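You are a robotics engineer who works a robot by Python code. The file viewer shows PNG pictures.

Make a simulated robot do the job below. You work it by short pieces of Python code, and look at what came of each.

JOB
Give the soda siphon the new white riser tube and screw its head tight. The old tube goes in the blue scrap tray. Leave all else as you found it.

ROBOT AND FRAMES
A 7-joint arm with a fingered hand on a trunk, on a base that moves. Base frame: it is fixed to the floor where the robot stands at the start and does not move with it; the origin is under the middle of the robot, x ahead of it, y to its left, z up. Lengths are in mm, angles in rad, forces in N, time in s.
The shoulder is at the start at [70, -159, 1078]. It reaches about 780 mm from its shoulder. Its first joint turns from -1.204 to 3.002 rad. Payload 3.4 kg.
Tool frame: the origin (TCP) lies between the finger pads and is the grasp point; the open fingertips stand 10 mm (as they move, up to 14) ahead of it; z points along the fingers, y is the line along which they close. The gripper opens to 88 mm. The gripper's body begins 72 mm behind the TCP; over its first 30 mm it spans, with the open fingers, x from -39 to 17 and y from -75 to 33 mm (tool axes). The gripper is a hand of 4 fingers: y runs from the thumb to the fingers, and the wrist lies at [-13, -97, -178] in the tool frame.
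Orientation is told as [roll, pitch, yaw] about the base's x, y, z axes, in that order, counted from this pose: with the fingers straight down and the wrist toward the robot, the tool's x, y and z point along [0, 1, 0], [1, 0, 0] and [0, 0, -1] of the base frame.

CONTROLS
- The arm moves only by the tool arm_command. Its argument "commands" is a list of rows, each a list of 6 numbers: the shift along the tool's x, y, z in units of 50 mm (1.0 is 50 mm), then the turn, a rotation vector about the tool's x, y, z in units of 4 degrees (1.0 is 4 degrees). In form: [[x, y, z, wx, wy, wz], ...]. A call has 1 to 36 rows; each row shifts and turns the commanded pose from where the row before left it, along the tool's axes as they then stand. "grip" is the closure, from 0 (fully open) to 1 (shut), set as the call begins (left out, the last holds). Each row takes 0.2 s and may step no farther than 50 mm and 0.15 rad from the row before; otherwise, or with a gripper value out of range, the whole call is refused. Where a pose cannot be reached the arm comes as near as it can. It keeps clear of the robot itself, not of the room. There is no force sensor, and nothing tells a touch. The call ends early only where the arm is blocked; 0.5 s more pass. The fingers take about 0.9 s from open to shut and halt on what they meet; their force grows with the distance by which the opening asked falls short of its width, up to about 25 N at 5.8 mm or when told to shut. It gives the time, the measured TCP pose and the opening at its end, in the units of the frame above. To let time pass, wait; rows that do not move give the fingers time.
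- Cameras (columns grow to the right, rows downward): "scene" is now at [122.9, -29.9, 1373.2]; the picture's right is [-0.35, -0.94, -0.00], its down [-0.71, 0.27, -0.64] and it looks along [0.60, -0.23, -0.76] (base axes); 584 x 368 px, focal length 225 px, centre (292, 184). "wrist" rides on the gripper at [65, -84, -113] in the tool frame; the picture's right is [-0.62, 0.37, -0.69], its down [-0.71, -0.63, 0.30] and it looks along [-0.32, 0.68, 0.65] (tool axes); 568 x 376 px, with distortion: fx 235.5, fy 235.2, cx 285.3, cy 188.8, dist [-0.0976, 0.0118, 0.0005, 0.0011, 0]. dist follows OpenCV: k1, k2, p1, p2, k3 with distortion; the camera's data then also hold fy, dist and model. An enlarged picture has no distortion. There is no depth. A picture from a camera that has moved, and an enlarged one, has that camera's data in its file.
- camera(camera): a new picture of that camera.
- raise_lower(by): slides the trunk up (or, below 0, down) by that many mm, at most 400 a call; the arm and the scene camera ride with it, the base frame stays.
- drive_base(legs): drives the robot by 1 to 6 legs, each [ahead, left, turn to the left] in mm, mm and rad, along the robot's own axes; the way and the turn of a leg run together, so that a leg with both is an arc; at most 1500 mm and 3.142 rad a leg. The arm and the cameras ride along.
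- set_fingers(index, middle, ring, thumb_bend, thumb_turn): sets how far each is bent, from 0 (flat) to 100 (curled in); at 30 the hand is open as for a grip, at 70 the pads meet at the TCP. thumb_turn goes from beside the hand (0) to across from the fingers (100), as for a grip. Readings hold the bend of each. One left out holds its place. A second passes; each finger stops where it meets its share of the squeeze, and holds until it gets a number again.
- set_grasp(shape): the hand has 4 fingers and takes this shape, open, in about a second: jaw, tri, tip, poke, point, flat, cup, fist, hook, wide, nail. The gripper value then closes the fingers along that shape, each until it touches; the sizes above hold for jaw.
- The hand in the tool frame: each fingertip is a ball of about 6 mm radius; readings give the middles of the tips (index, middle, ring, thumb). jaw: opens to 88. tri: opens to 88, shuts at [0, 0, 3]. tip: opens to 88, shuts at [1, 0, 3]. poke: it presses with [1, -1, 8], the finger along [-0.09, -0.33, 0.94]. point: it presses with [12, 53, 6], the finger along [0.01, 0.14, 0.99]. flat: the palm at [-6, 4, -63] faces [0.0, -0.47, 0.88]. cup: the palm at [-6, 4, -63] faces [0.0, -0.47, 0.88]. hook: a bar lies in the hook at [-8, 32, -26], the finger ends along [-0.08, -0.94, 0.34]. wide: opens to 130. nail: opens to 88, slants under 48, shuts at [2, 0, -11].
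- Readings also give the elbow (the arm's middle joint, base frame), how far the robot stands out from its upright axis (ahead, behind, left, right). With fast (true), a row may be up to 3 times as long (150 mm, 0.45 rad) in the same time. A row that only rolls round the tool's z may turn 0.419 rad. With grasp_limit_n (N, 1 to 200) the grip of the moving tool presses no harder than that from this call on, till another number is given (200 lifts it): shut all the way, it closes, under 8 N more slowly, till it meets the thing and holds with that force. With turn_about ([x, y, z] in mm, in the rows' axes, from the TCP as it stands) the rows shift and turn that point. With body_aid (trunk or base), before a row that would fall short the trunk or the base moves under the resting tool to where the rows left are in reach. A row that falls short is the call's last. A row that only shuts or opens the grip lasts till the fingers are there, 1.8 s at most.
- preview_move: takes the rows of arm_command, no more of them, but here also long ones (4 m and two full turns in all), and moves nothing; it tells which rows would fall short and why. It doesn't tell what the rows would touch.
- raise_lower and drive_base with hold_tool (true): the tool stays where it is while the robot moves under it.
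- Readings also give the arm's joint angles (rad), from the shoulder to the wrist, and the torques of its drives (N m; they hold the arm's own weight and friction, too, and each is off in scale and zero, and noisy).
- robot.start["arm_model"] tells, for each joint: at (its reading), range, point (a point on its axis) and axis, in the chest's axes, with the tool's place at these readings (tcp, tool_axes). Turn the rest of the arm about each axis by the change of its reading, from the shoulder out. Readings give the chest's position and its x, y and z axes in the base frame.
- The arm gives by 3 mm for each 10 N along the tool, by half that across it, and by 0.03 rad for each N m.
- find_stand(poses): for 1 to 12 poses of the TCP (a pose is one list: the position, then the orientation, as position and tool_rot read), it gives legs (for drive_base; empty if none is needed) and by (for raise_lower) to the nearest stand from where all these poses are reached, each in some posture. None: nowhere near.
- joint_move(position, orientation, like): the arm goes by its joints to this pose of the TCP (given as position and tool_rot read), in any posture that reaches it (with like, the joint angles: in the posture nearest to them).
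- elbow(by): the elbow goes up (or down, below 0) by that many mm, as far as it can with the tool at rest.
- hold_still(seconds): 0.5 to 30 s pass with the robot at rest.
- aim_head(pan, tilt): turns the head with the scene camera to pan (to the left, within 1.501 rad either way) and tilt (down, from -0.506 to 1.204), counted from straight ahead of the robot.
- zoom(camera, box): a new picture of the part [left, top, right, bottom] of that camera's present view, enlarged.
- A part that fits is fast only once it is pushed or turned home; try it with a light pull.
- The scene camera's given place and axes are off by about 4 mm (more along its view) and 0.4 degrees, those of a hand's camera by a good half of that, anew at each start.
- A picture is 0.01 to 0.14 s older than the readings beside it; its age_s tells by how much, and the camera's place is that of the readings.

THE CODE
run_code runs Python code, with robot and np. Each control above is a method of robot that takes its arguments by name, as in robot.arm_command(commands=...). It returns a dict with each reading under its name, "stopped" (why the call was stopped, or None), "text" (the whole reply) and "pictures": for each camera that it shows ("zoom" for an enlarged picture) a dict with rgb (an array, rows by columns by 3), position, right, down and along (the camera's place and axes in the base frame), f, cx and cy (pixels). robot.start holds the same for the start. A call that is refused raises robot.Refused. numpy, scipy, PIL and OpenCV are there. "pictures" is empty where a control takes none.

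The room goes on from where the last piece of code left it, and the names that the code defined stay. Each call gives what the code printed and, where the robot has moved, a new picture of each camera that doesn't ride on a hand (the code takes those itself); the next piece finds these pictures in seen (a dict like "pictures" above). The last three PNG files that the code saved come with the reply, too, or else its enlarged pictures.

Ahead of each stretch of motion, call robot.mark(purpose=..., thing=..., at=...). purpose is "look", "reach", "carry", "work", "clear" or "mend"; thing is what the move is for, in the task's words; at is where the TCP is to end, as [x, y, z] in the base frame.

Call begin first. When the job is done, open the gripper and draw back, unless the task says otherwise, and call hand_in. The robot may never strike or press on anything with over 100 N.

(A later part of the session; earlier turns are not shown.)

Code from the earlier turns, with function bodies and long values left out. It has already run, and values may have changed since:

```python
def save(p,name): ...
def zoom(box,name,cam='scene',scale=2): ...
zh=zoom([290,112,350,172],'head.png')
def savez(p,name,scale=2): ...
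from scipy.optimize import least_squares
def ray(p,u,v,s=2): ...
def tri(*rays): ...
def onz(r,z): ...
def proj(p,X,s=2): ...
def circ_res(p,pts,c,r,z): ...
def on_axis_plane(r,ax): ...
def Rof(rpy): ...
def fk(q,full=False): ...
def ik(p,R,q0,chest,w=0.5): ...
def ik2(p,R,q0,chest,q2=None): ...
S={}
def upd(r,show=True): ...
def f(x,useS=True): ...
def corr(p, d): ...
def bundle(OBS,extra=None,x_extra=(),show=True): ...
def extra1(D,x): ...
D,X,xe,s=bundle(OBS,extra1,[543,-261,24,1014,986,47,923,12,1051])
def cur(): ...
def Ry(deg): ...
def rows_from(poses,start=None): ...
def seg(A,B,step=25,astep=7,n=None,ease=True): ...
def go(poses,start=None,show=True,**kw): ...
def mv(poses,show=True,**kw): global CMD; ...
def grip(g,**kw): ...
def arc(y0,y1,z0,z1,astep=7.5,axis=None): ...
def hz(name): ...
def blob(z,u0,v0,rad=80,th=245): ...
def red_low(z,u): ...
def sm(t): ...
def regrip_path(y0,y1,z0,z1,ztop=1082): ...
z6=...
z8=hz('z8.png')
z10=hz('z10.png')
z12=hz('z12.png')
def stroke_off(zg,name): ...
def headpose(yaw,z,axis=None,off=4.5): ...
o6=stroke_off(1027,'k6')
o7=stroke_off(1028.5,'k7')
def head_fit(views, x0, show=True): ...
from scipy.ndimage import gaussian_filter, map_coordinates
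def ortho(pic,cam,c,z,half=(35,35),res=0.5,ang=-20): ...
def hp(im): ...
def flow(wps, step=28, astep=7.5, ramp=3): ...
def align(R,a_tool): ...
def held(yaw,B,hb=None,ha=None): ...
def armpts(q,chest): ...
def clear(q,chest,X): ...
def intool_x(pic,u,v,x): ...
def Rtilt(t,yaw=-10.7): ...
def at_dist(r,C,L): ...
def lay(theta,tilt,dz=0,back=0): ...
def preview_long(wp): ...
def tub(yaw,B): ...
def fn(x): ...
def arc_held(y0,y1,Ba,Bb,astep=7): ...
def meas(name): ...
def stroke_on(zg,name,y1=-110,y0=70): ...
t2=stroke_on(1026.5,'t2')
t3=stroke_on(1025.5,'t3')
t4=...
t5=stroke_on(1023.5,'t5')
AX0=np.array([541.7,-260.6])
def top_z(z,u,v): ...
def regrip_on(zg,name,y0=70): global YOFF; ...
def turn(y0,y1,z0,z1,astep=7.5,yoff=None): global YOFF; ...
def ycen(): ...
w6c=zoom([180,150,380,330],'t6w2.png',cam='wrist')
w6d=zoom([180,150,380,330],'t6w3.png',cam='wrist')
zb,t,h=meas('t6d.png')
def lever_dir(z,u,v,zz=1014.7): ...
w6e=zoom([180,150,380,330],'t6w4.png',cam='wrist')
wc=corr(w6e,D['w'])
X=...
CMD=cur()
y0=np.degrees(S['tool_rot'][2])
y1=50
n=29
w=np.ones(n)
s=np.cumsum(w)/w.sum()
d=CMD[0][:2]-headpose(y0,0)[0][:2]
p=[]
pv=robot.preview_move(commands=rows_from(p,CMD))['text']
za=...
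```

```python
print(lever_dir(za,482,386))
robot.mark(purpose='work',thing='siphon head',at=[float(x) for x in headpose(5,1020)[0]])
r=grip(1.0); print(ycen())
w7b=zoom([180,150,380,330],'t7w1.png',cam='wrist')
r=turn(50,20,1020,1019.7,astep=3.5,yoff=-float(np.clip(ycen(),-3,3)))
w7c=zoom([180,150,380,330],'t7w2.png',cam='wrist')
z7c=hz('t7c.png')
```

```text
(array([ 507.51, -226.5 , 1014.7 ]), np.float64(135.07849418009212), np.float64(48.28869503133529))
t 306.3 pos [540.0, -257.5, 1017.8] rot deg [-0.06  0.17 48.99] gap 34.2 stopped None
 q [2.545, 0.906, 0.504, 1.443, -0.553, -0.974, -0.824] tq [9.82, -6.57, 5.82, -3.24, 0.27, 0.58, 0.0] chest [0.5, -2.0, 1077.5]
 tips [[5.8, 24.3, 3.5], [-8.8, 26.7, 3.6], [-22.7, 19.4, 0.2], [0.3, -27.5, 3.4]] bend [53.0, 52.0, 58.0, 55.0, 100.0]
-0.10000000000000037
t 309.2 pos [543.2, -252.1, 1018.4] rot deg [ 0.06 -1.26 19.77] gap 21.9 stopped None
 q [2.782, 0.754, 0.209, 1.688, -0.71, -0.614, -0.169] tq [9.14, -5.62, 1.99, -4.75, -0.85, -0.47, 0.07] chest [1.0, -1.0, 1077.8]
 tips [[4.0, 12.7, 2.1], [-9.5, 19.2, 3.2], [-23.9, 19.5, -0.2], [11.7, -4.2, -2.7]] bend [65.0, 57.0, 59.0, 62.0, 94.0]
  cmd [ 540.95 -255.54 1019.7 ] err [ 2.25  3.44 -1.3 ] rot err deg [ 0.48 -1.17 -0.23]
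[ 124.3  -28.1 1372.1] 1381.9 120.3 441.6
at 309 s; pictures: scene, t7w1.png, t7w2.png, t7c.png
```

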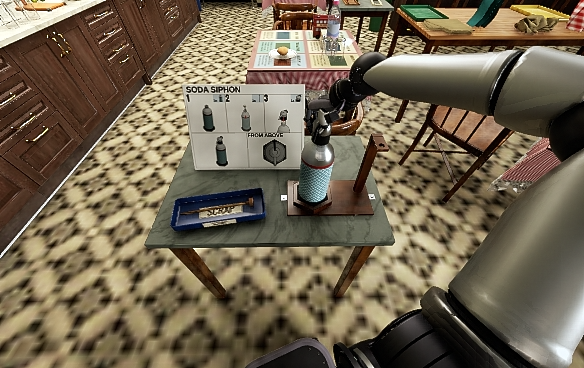

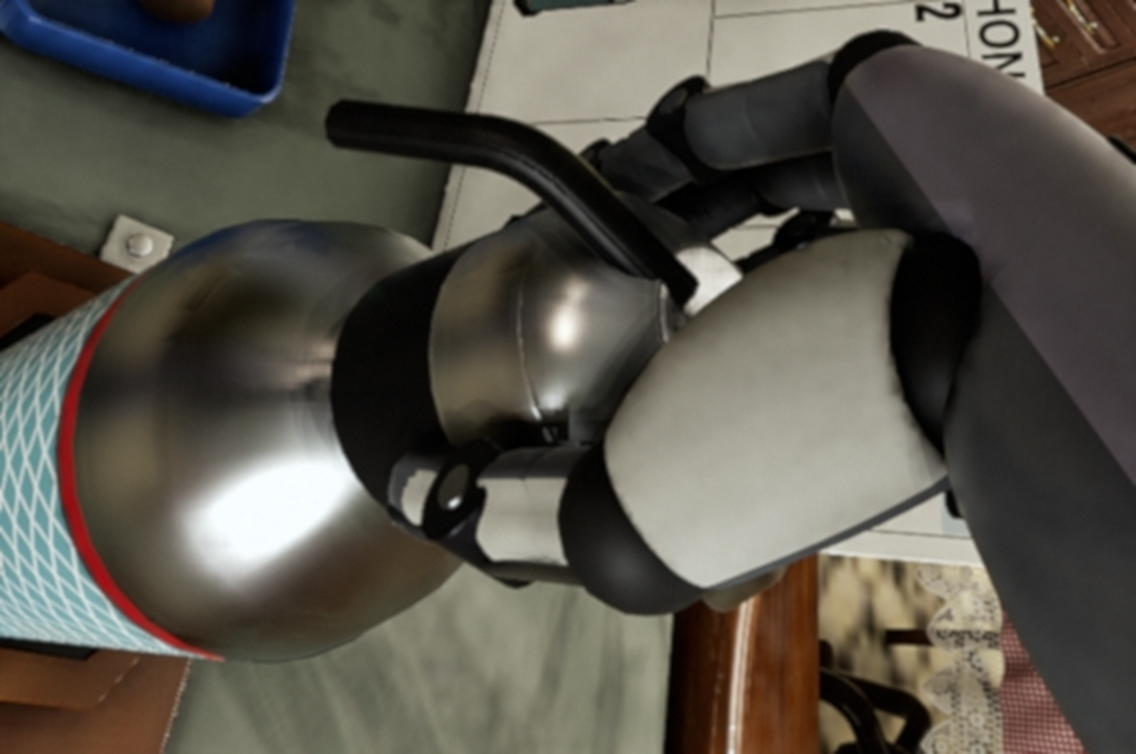

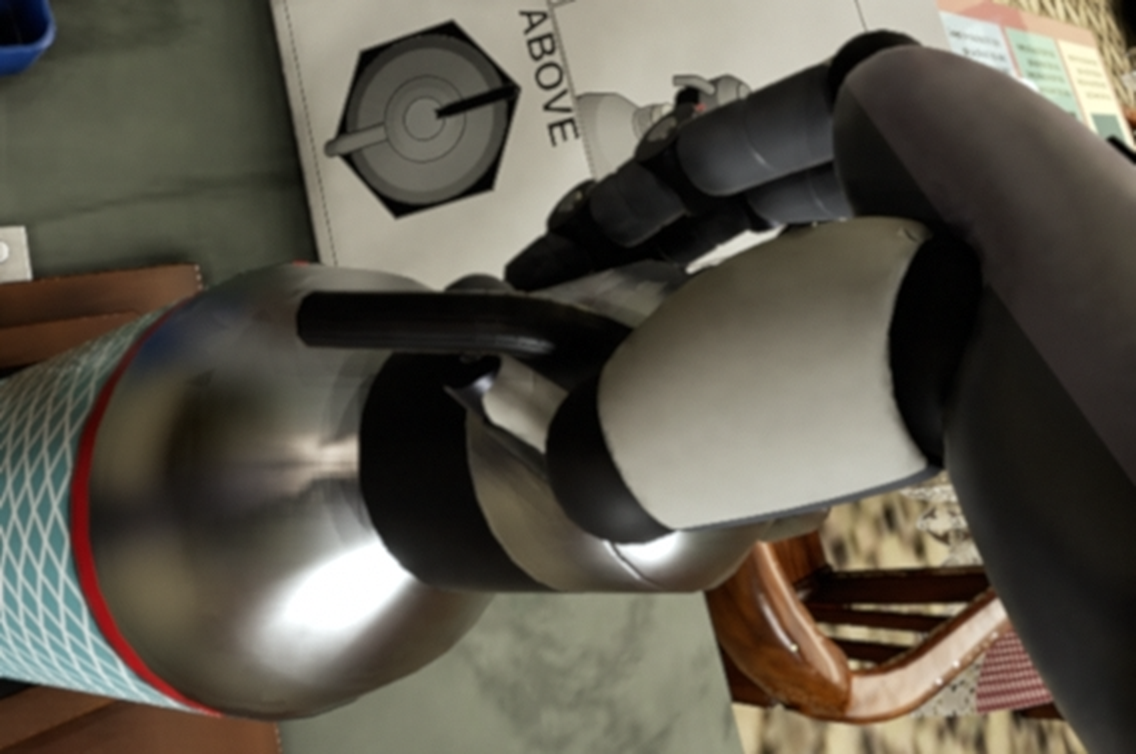

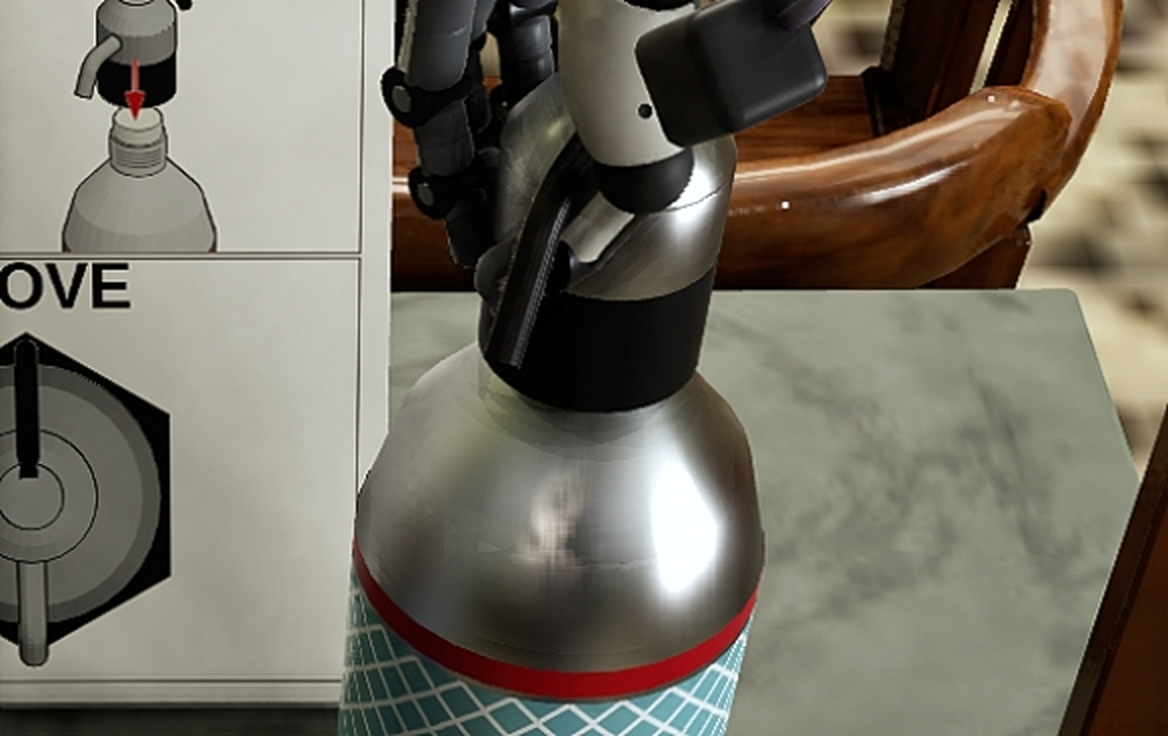

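```python
robot.mark(purpose='clear',thing='siphon head',at=[float(x) for x in CMD[0]+[0,0,80]])
r=grip(0.0)
w7d=zoom([180,150,380,330],'t7w3.png',cam='wrist')
z7d,t,h=meas('t7d.png')
b7=zoom([280,170,350,225],'b7.png')
```

```text
t 310.9 pos [540.7, -255.4, 1019.6] rot deg [ 0.   -0.11 19.19] gap 82.9 stopped None
 q [2.779, 0.74, 0.208, 1.677, -0.707, -0.635, -0.161] tq [8.3, -5.77, 4.46, -3.48, 0.07, 0.34, -0.01] chest [0.7, -1.3, 1076.8]
 tips [[4.5, 49.0, 1.6], [-8.4, 50.0, 3.6], [-23.5, 49.6, -0.9], [-0.2, -50.8, 0.4]] bend [30.0, 30.0, 30.0, 35.0, 97.0]
    t7d.png top [ 541.38 -261.17 1042.92] red [ 538.72 -265.84  880.46] rise over tight start 0.16
at 311 s; pictures: scene, t7w3.png, t7d.png, b7.png
```

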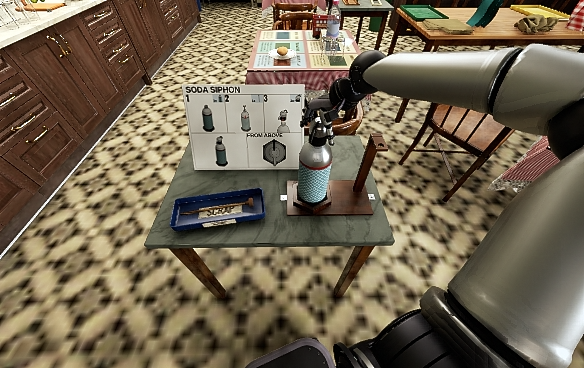

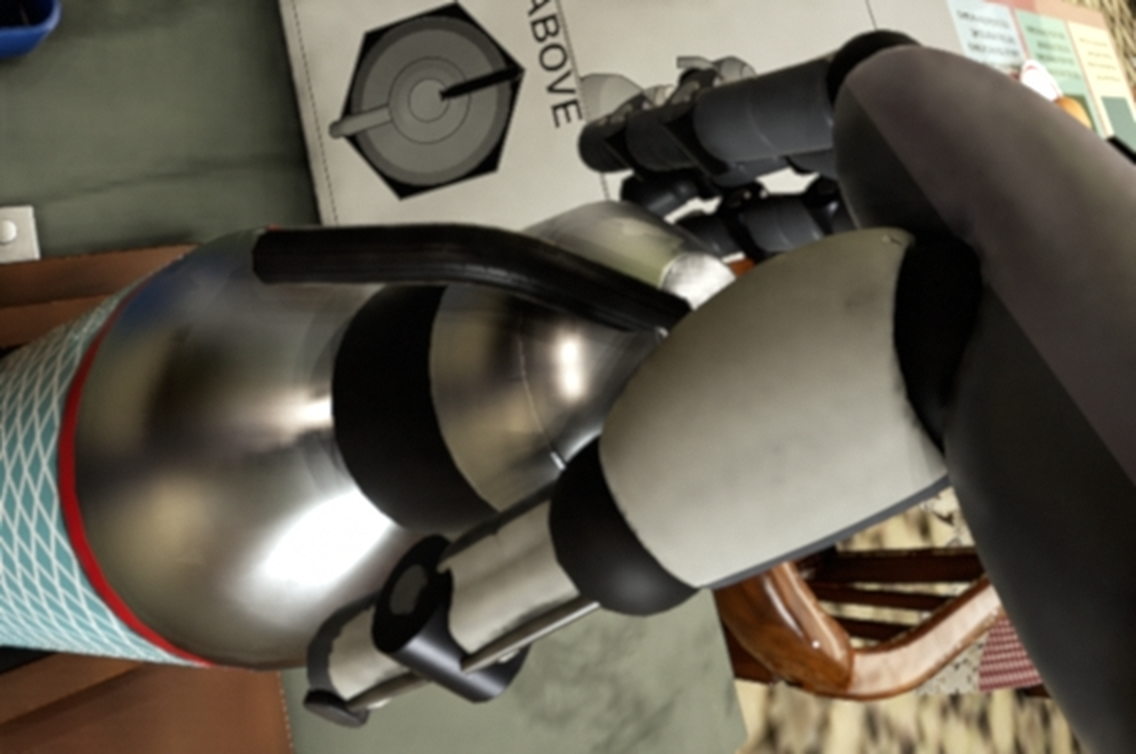

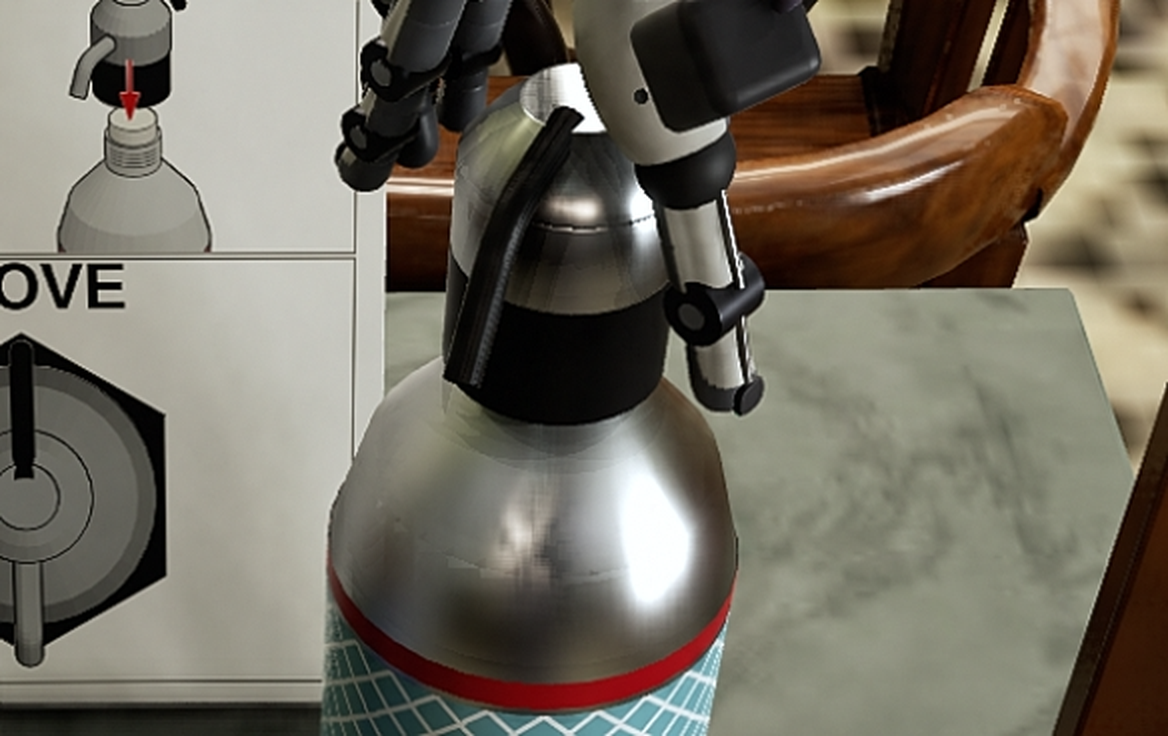

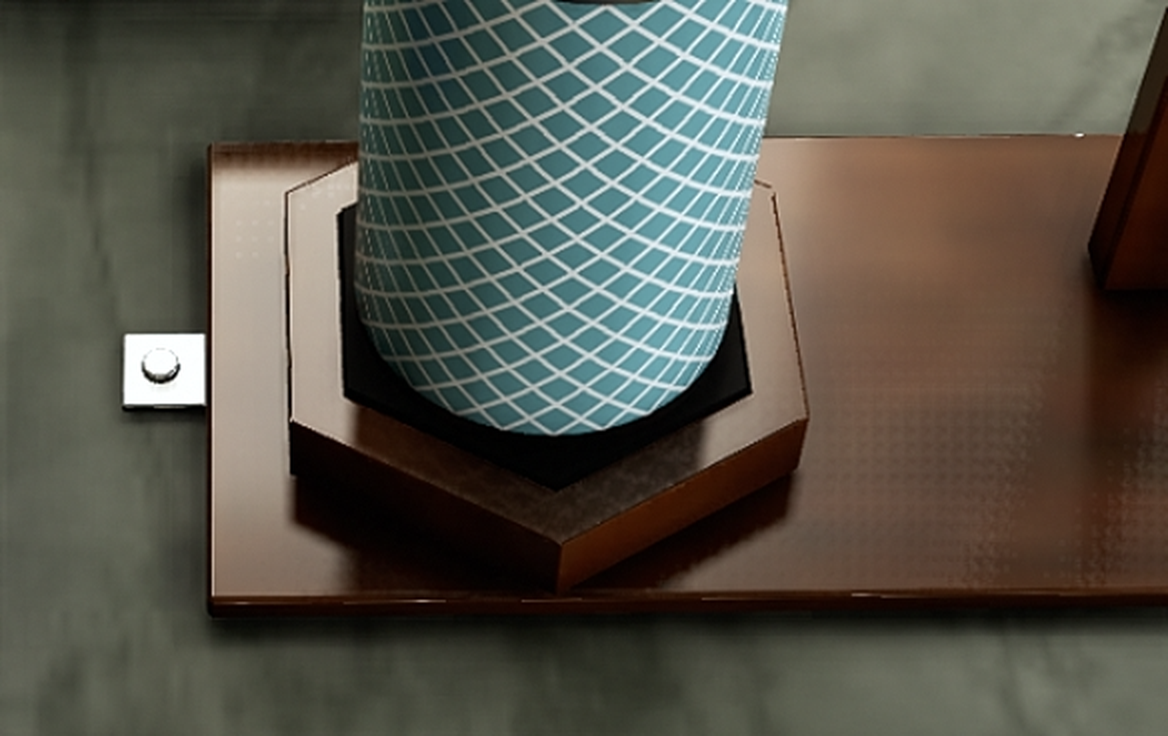

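```python
def ring_z(z,rad,z0,kind,angs,ax):
    pc=corr(z,D['s']); im=z['rgb'].astype(float); out=[]
    zz=np.arange(-2.2,2.21,0.05)
    for a in angs:
        c=ax+rad*np.array([np.cos(np.radians(a)),np.sin(np.radians(a))])
        U=proj(pc,np.c_[np.tile(c,(len(zz),1)),z0+zz],1)
        v=np.stack([map_coordinates(im[...,k],[U[:,1],U[:,0]],order=1) for k in range(3)],1)
        s=v[:,0]-v[:,1] if kind=='red' else v.mean(1)
        lo,hi=s[:12].mean(),s[-12:].mean()
        if abs(hi-lo)<18: continue
        f=(s-lo)/(hi-lo); i=np.where((f[:-1]<0.5)&(f[1:]>=0.5))[0]
        if len(i)!=1: continue
        i=i[0]; out.append((a,z0+zz[i]+0.05*(0.5-f[i])/(f[i+1]-f[i])))
    return np.array(out)
ser=[('start',zh,0),('off',z6,180),('off',z8,360),('off',z10,540),('off',z12,720),('off',o6[0],900),('off',o7[0],1080),
     ('on',t2[0],900),('on',t3[0],720),('on',t4[0],540),('on',t5[0],360),('on',za,-25-4),('on',z7d,-30-4)]
axm=np.array([541.7,-260.6]); angs=np.arange(95,215,1.5)
ref=None; RES=[]
for k,z,a in ser:
    h0=a/360*3.1+(0.4 if k=='on' else 0)
    rt=ring_z(z,47.8,928.5,'red',angs,axm); rb=ring_z(z,47.8,922.5,'red',angs,axm)
    ct=ring_z(z,24.1,1015+h0,'g',angs,axm); cb=ring_z(z,24.1,986+h0,'g',angs,axm)
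    cur_=dict(rt=rt,rb=rb,ct=ct,cb=cb)
    if ref is None: ref=cur_; print({n:(len(v),np.median(v[:,1]).round(2) if len(v) else None) for n,v in cur_.items()})
    dd={}
    for n,v in cur_.items():
        if len(v) and len(ref[n]):
            com,i,j=np.intersect1d(v[:,0],ref[n][:,0],return_indices=True)
            if len(com)>5:
                A=np.c_[np.ones(len(com)),np.tan(np.radians(com-151).clip(-60,60))]; y=v[i,1]-ref[n][j,1]
                c=least_squares(lambda c:A@c-y,[np.median(y),0],loss='soft_l1',f_scale=0.08).x
                dd[n]=(round(float(c[0]),2),len(com))
    RES.append((k,a,dd)); print(k,a,dd)
```

```text
{'rt': (13, np.float64(927.05)), 'rb': (64, np.float64(923.58)), 'ct': (76, np.float64(1016.09)), 'cb': (67, np.float64(986.68))}
start 0 {'rt': (0.0, 13), 'rb': (0.0, 64), 'ct': (0.0, 76), 'cb': (0.0, 67)}
off 180 {'rt': (-0.07, 13), 'rb': (-0.02, 61), 'ct': (1.35, 67), 'cb': (1.36, 67)}
off 360 {'rt': (0.14, 11), 'rb': (0.01, 56), 'ct': (2.98, 68), 'cb': (2.99, 64)}
off 540 {'rt': (-0.07, 6), 'rb': (-0.02, 58), 'ct': (4.41, 66), 'cb': (4.43, 66)}
off 720 {'rt': (-0.03, 13), 'rb': (0.03, 56), 'ct': (6.1, 67), 'cb': (6.13, 57)}
off 900 {'rt': (-0.05, 13), 'rb': (0.03, 58), 'ct': (7.56, 65), 'cb': (7.65, 67)}
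off 1080 {'rt': (0.26, 13), 'rb': (0.16, 42), 'ct': (9.48, 65), 'cb': (9.6, 62)}
on 900 {'rb': (-0.08, 58), 'ct': (7.46, 65), 'cb': (7.56, 60)}
on 720 {'rb': (0.1, 48), 'ct': (6.49, 67), 'cb': (6.57, 67)}
on 540 {'rt': (-0.24, 13), 'rb': (0.04, 61), 'ct': (4.55, 68), 'cb': (4.55, 60)}
on 360 {'rt': (-0.19, 12), 'rb': (-0.05, 56), 'ct': (3.18, 68), 'cb': (3.21, 67)}
on -29 {'rt': (-0.27, 13), 'rb': (-0.06, 59), 'ct': (-0.09, 65), 'cb': (-0.09, 67)}
on -34 {'rt': (-0.25, 9), 'rb': (-0.0, 62), 'ct': (-0.1, 64), 'cb': (-0.13, 67)}
at 311 s; pictures: none, as the robot has not moved
```

```python
print('lever',lever_dir(z7d,463,377))
CMD=cur(); yaw=np.degrees(S['tool_rot'][2])
def hp2(y,z,off=2.0,yo=0.0):
    R=Ry(y); return np.r_[AX0,z]+off*R[:,0]+yo*R[:,1],R
robot.mark(purpose='work',thing='siphon head',at=[float(x) for x in hp2(yaw-12,1019)[0]])
r=mv([hp2(yaw,1019.3)])
r=grip(1.0); yo=-float(np.clip(ycen(),-3,3)); print(yo)
w8a=zoom([180,150,380,330],'t8w0.png',cam='wrist')
r=mv([hp2(yaw-d,1019.3,yo=yo) for d in (2,5,8,10)])
w8b=zoom([180,150,380,330],'t8w1.png',cam='wrist')
z8b=hz('t8b.png')
```

```text
lever (array([ 510.46, -223.74, 1014.7 ]), np.float64(130.2793358019127), np.float64(48.318216254425984))
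t 311.5 pos [542.5, -257.7, 1019.4] rot deg [ 0.   -0.11 19.31] gap 82.8 stopped None
 q [2.777, 0.747, 0.208, 1.667, -0.705, -0.642, -0.171] tq [8.13, -5.42, 4.61, -3.58, 0.06, 0.35, -0.03] chest [0.7, -1.4, 1076.8]
 tips [[4.5, 49.0, 1.6], [-8.4, 50.0, 3.6], [-23.5, 49.6, -0.9], [0.3, -50.4, 1.7]] bend [30.0, 30.0, 30.0, 35.0, 97.0]
  cmd [ 541.04 -258.71 1019.3 ] err [1.46 1.01 0.1 ] rot err deg [ 0.04 -0.11  0.11]
t 314.2 pos [542.1, -257.7, 1019.3] rot deg [ 0.   -0.11 19.31] gap 34.5 stopped None
 q [2.777, 0.749, 0.208, 1.669, -0.705, -0.642, -0.173] tq [8.58, -5.55, 4.97, -3.91, 0.07, 0.52, 0.02] chest [0.6, -1.3, 1076.8]
 tips [[5.0, 25.2, 3.0], [-9.8, 24.7, 2.7], [-23.3, 18.1, 0.9], [0.2, -27.0, 2.5]] bend [53.0, 53.0, 58.0, 55.0, 100.0]
0.8500000000000003
t 315.4 pos [543.0, -257.5, 1019.5] rot deg [-0.11  0.23  9.91] gap 31.9 stopped None
 q [2.812, 0.627, 0.115, 1.712, -0.703, -0.559, 0.028] tq [9.75, -5.59, 2.59, -4.93, -0.24, 0.63, 0.26] chest [0.6, -0.6, 1078.2]
 tips [[6.4, 23.7, 4.1], [-8.9, 25.6, 3.5], [-23.3, 18.1, 0.5], [-4.8, -26.7, 2.2]] bend [54.0, 53.0, 59.0, 60.0, 100.0]
  cmd [ 542.22 -258.49 1019.3 ] err [0.78 0.99 0.2 ] rot err deg [-0.15  0.21  0.72]
[ 123.3  -28.7 1372.2] 1381.9 120.3 441.6
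at 315 s; pictures: scene, t8w0.png, t8w1.png, t8b.png
```

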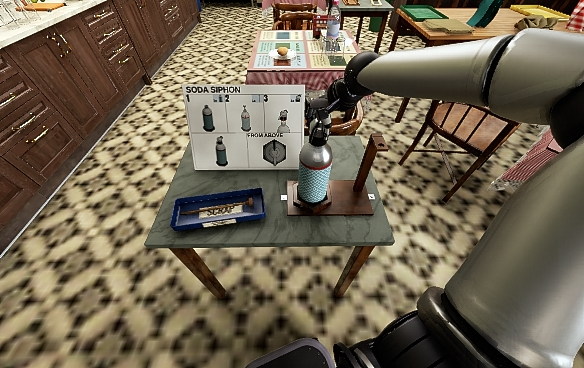

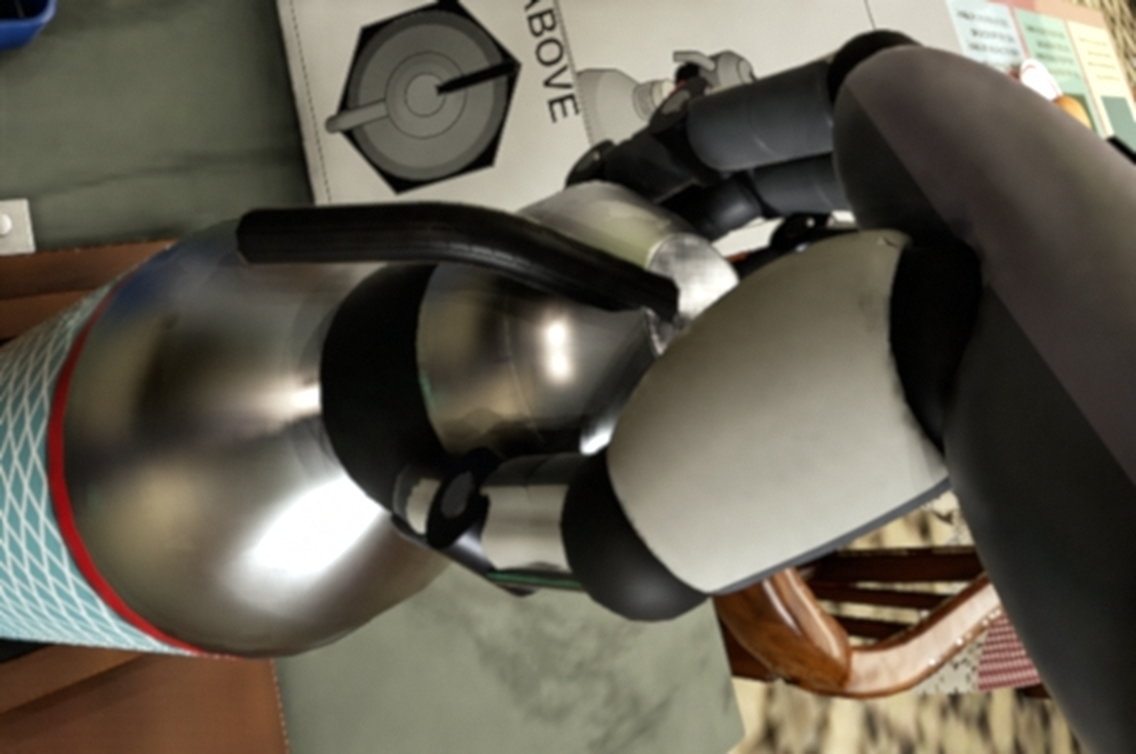

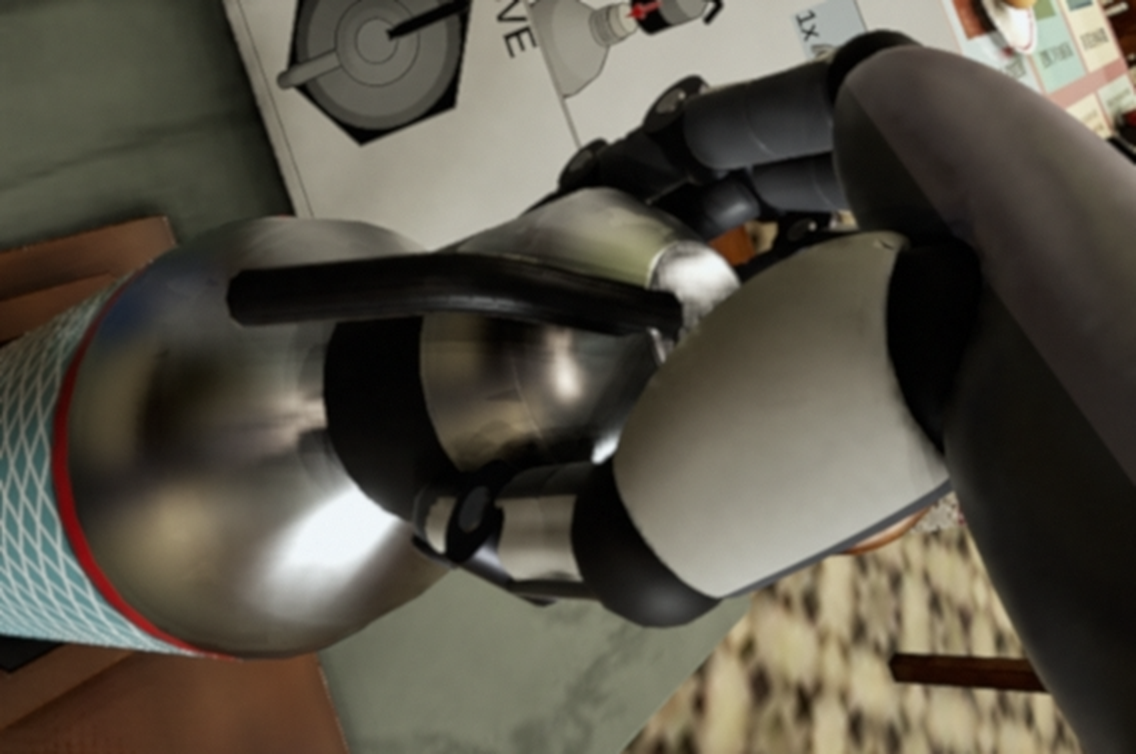

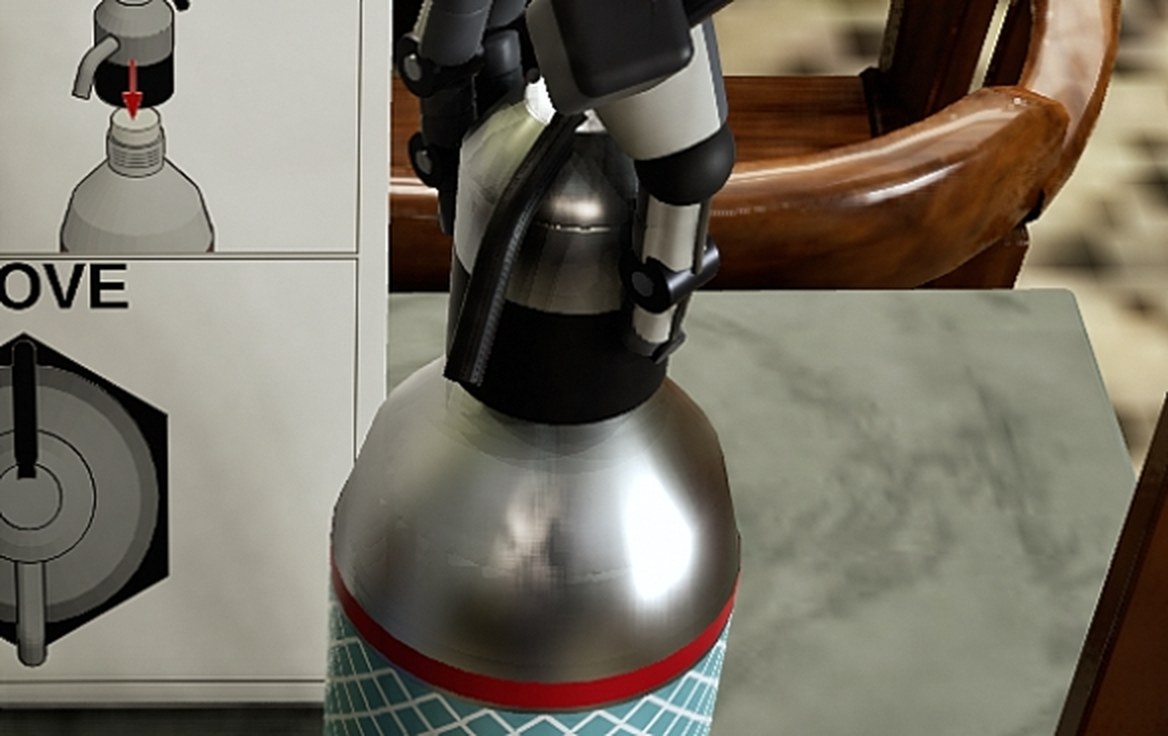

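```python
print('lever',lever_dir(z8b,463,375))
r=mv([hp2(yaw-d,1019.3,yo=yo) for d in (12,15,17,18)])
w8c=zoom([180,150,380,330],'t8w2.png',cam='wrist')
z8c=hz('t8c.png')
```

```text
lever (array([ 511.24, -223.24, 1014.7 ]), np.float64(129.19031029733975), np.float64(48.20302542727538))
t 316.8 pos [543.7, -256.8, 1020.3] rot deg [ 0.06 -0.23  2.23] gap 31.5 stopped None
 q [2.827, 0.525, 0.054, 1.749, -0.721, -0.492, 0.218] tq [8.63, -4.76, 1.94, -4.87, -0.21, 0.32, 0.36] chest [-0.8, -0.9, 1076.6]
 tips [[7.3, 22.1, 2.5], [-8.9, 25.6, 3.5], [-23.3, 18.1, 0.5], [-2.3, -26.6, 2.9]] bend [55.0, 53.0, 59.0, 60.0, 100.0]
  cmd [ 542.51 -258.58 1019.3 ] err [1.19 1.78 1.  ] rot err deg [ 0.06 -0.23  1.04]
[ 123.3  -28.6 1372.9] 1381.9 120.3 441.6
at 317 s; pictures: scene, t8w2.png, t8c.png
```

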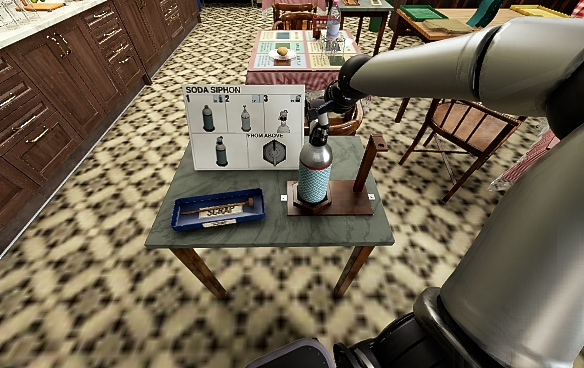

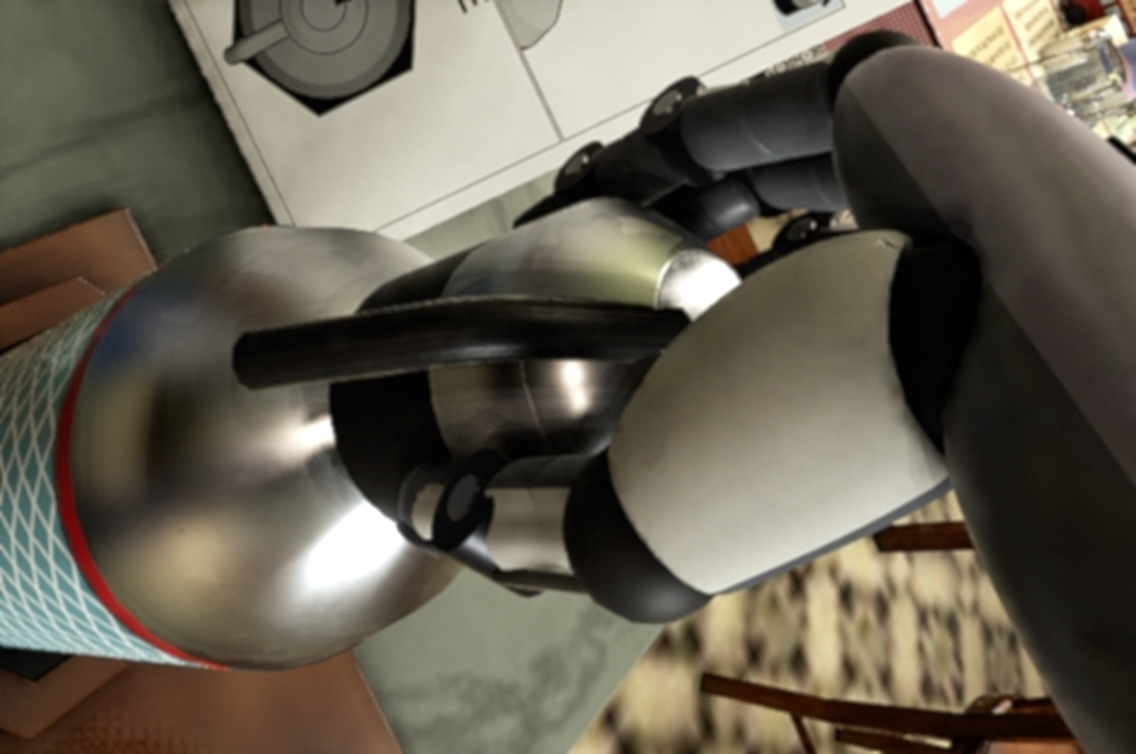

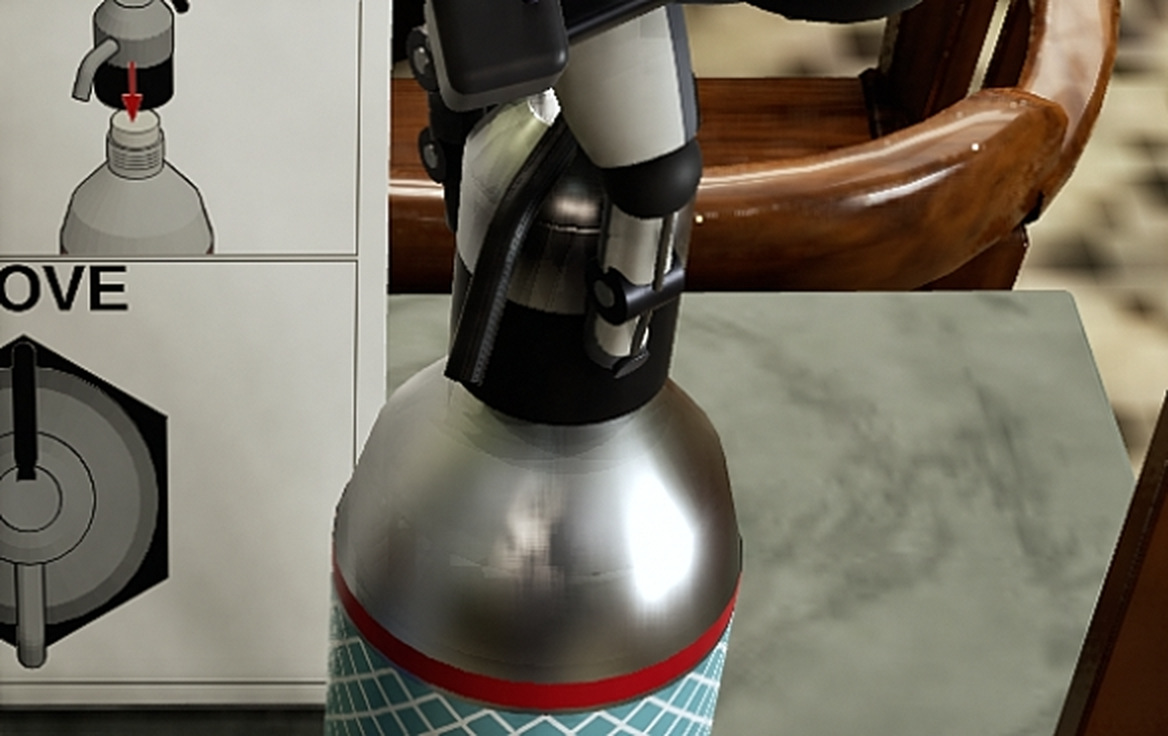

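```python
print('lever',lever_dir(z8c,464,375))
wps=[CMD,(CMD[0]+[0,0,65],CMD[1]),(np.array([510,-310,1130.]),Ry(2)),(np.array([400,-460,1140.]),Ry(2))]
p=flow(wps,step=30)
pv=robot.preview_move(commands=rows_from(p,CMD))['text'];print(pv)
if 'every row is in reach' in pv:
    robot.mark(purpose='clear',thing='siphon head',at=[400,-460,1140])
    r=grip(0.0)
    r=mv(p)
    zf,t,h=meas('f1.png')
    f2=zoom([150,110,410,255],'f2.png')
    f3=zoom([160,170,300,245],'f3.png')
```

```text
lever (array([ 511.98, -223.81, 1014.7 ]), np.float64(128.93058372441175), np.float64(47.29623948789168))
every row is in reach
fingertips at the last pose, as now bent (base frame): [[422.0, -451.0, 1137.0], [426.0, -467.0, 1137.0], [419.0, -482.0, 1141.0], [374.0, -462.0, 1138.0]]
t 322.0 pos [543.7, -258.6, 1020.7] rot deg [ 0.06 -0.06  1.26] gap 82.4 stopped None
 q [2.831, 0.513, 0.047, 1.751, -0.719, -0.49, 0.234] tq [8.74, -4.5, 3.18, -4.14, -0.04, 0.44, 0.02] chest [1.3, -0.7, 1079.2]
 tips [[7.0, 47.6, 3.0], [-9.0, 49.9, 3.8], [-22.4, 50.1, 0.0], [-0.3, -51.6, 1.0]] bend [31.0, 30.0, 30.0, 33.0, 97.0]
t 325.6 pos [399.5, -459.9, 1140.3] rot deg [0.11 0.   2.01] gap 82.4 stopped None
 q [2.958, 1.504, 0.946, 1.491, -1.515, -1.691, -0.052] tq [4.34, -11.15, 4.54, 0.2, 0.03, 0.43, 0.0] chest [0.3, -1.1, 1078.8]
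 tips [[7.0, 47.6, 3.0], [-9.0, 49.9, 3.8], [-22.4, 50.1, 0.0], [-0.3, -51.6, 1.0]] bend [31.0, 30.0, 30.0, 33.0, 97.0]
  cmd [ 400. -460. 1140.] err [-0.5  0.1  0.3] rot err deg [0.11 0.   0.01]
    f1.png top [ 541.26 -261.41 1042.87] red [ 538.46 -266.31  880.46] rise over tight start 0.12
at 326 s; pictures: scene, f1.png, f2.png, f3.png
```

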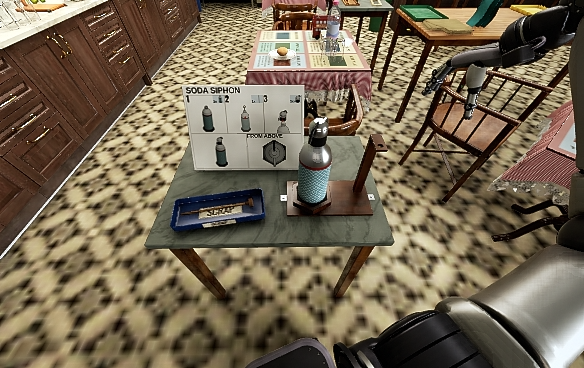

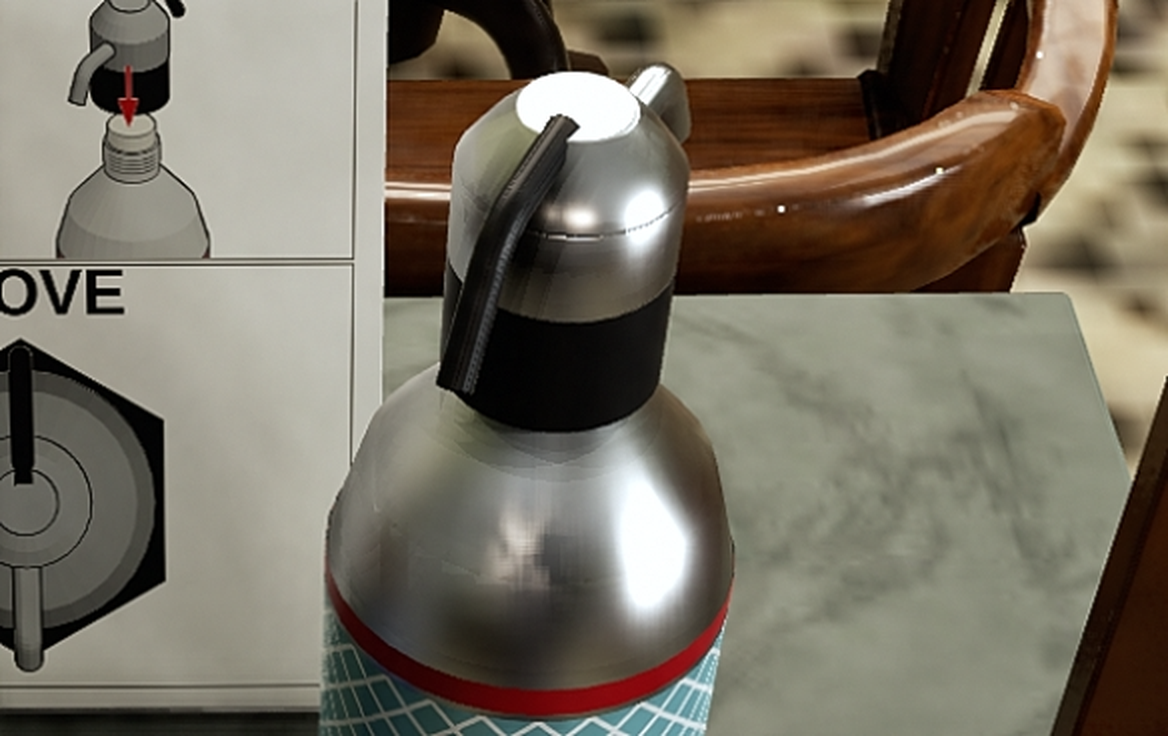

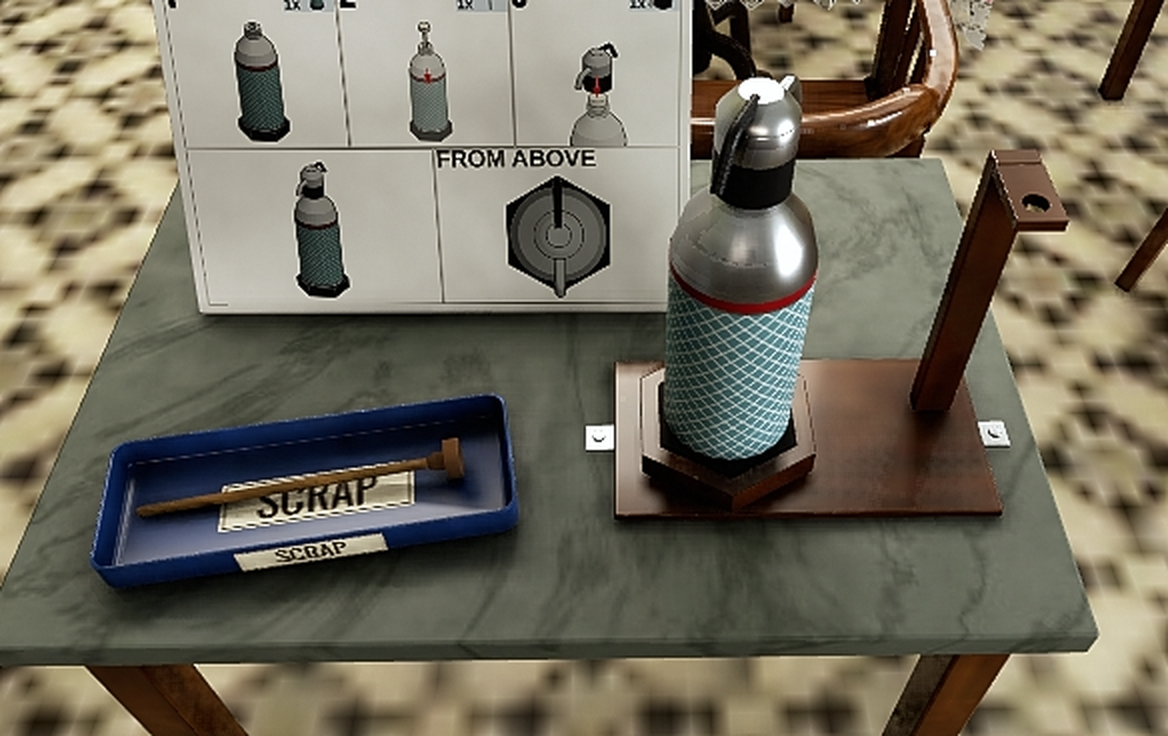

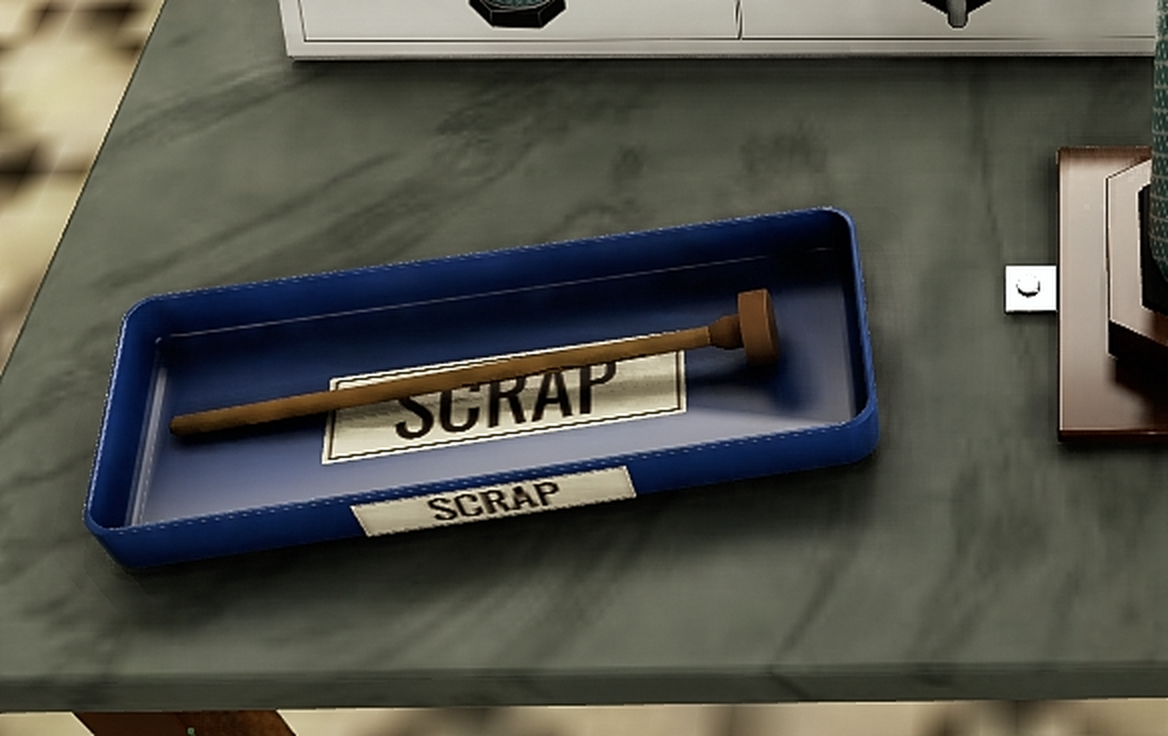

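Request:
hand_in()

```text
Handed in.
```

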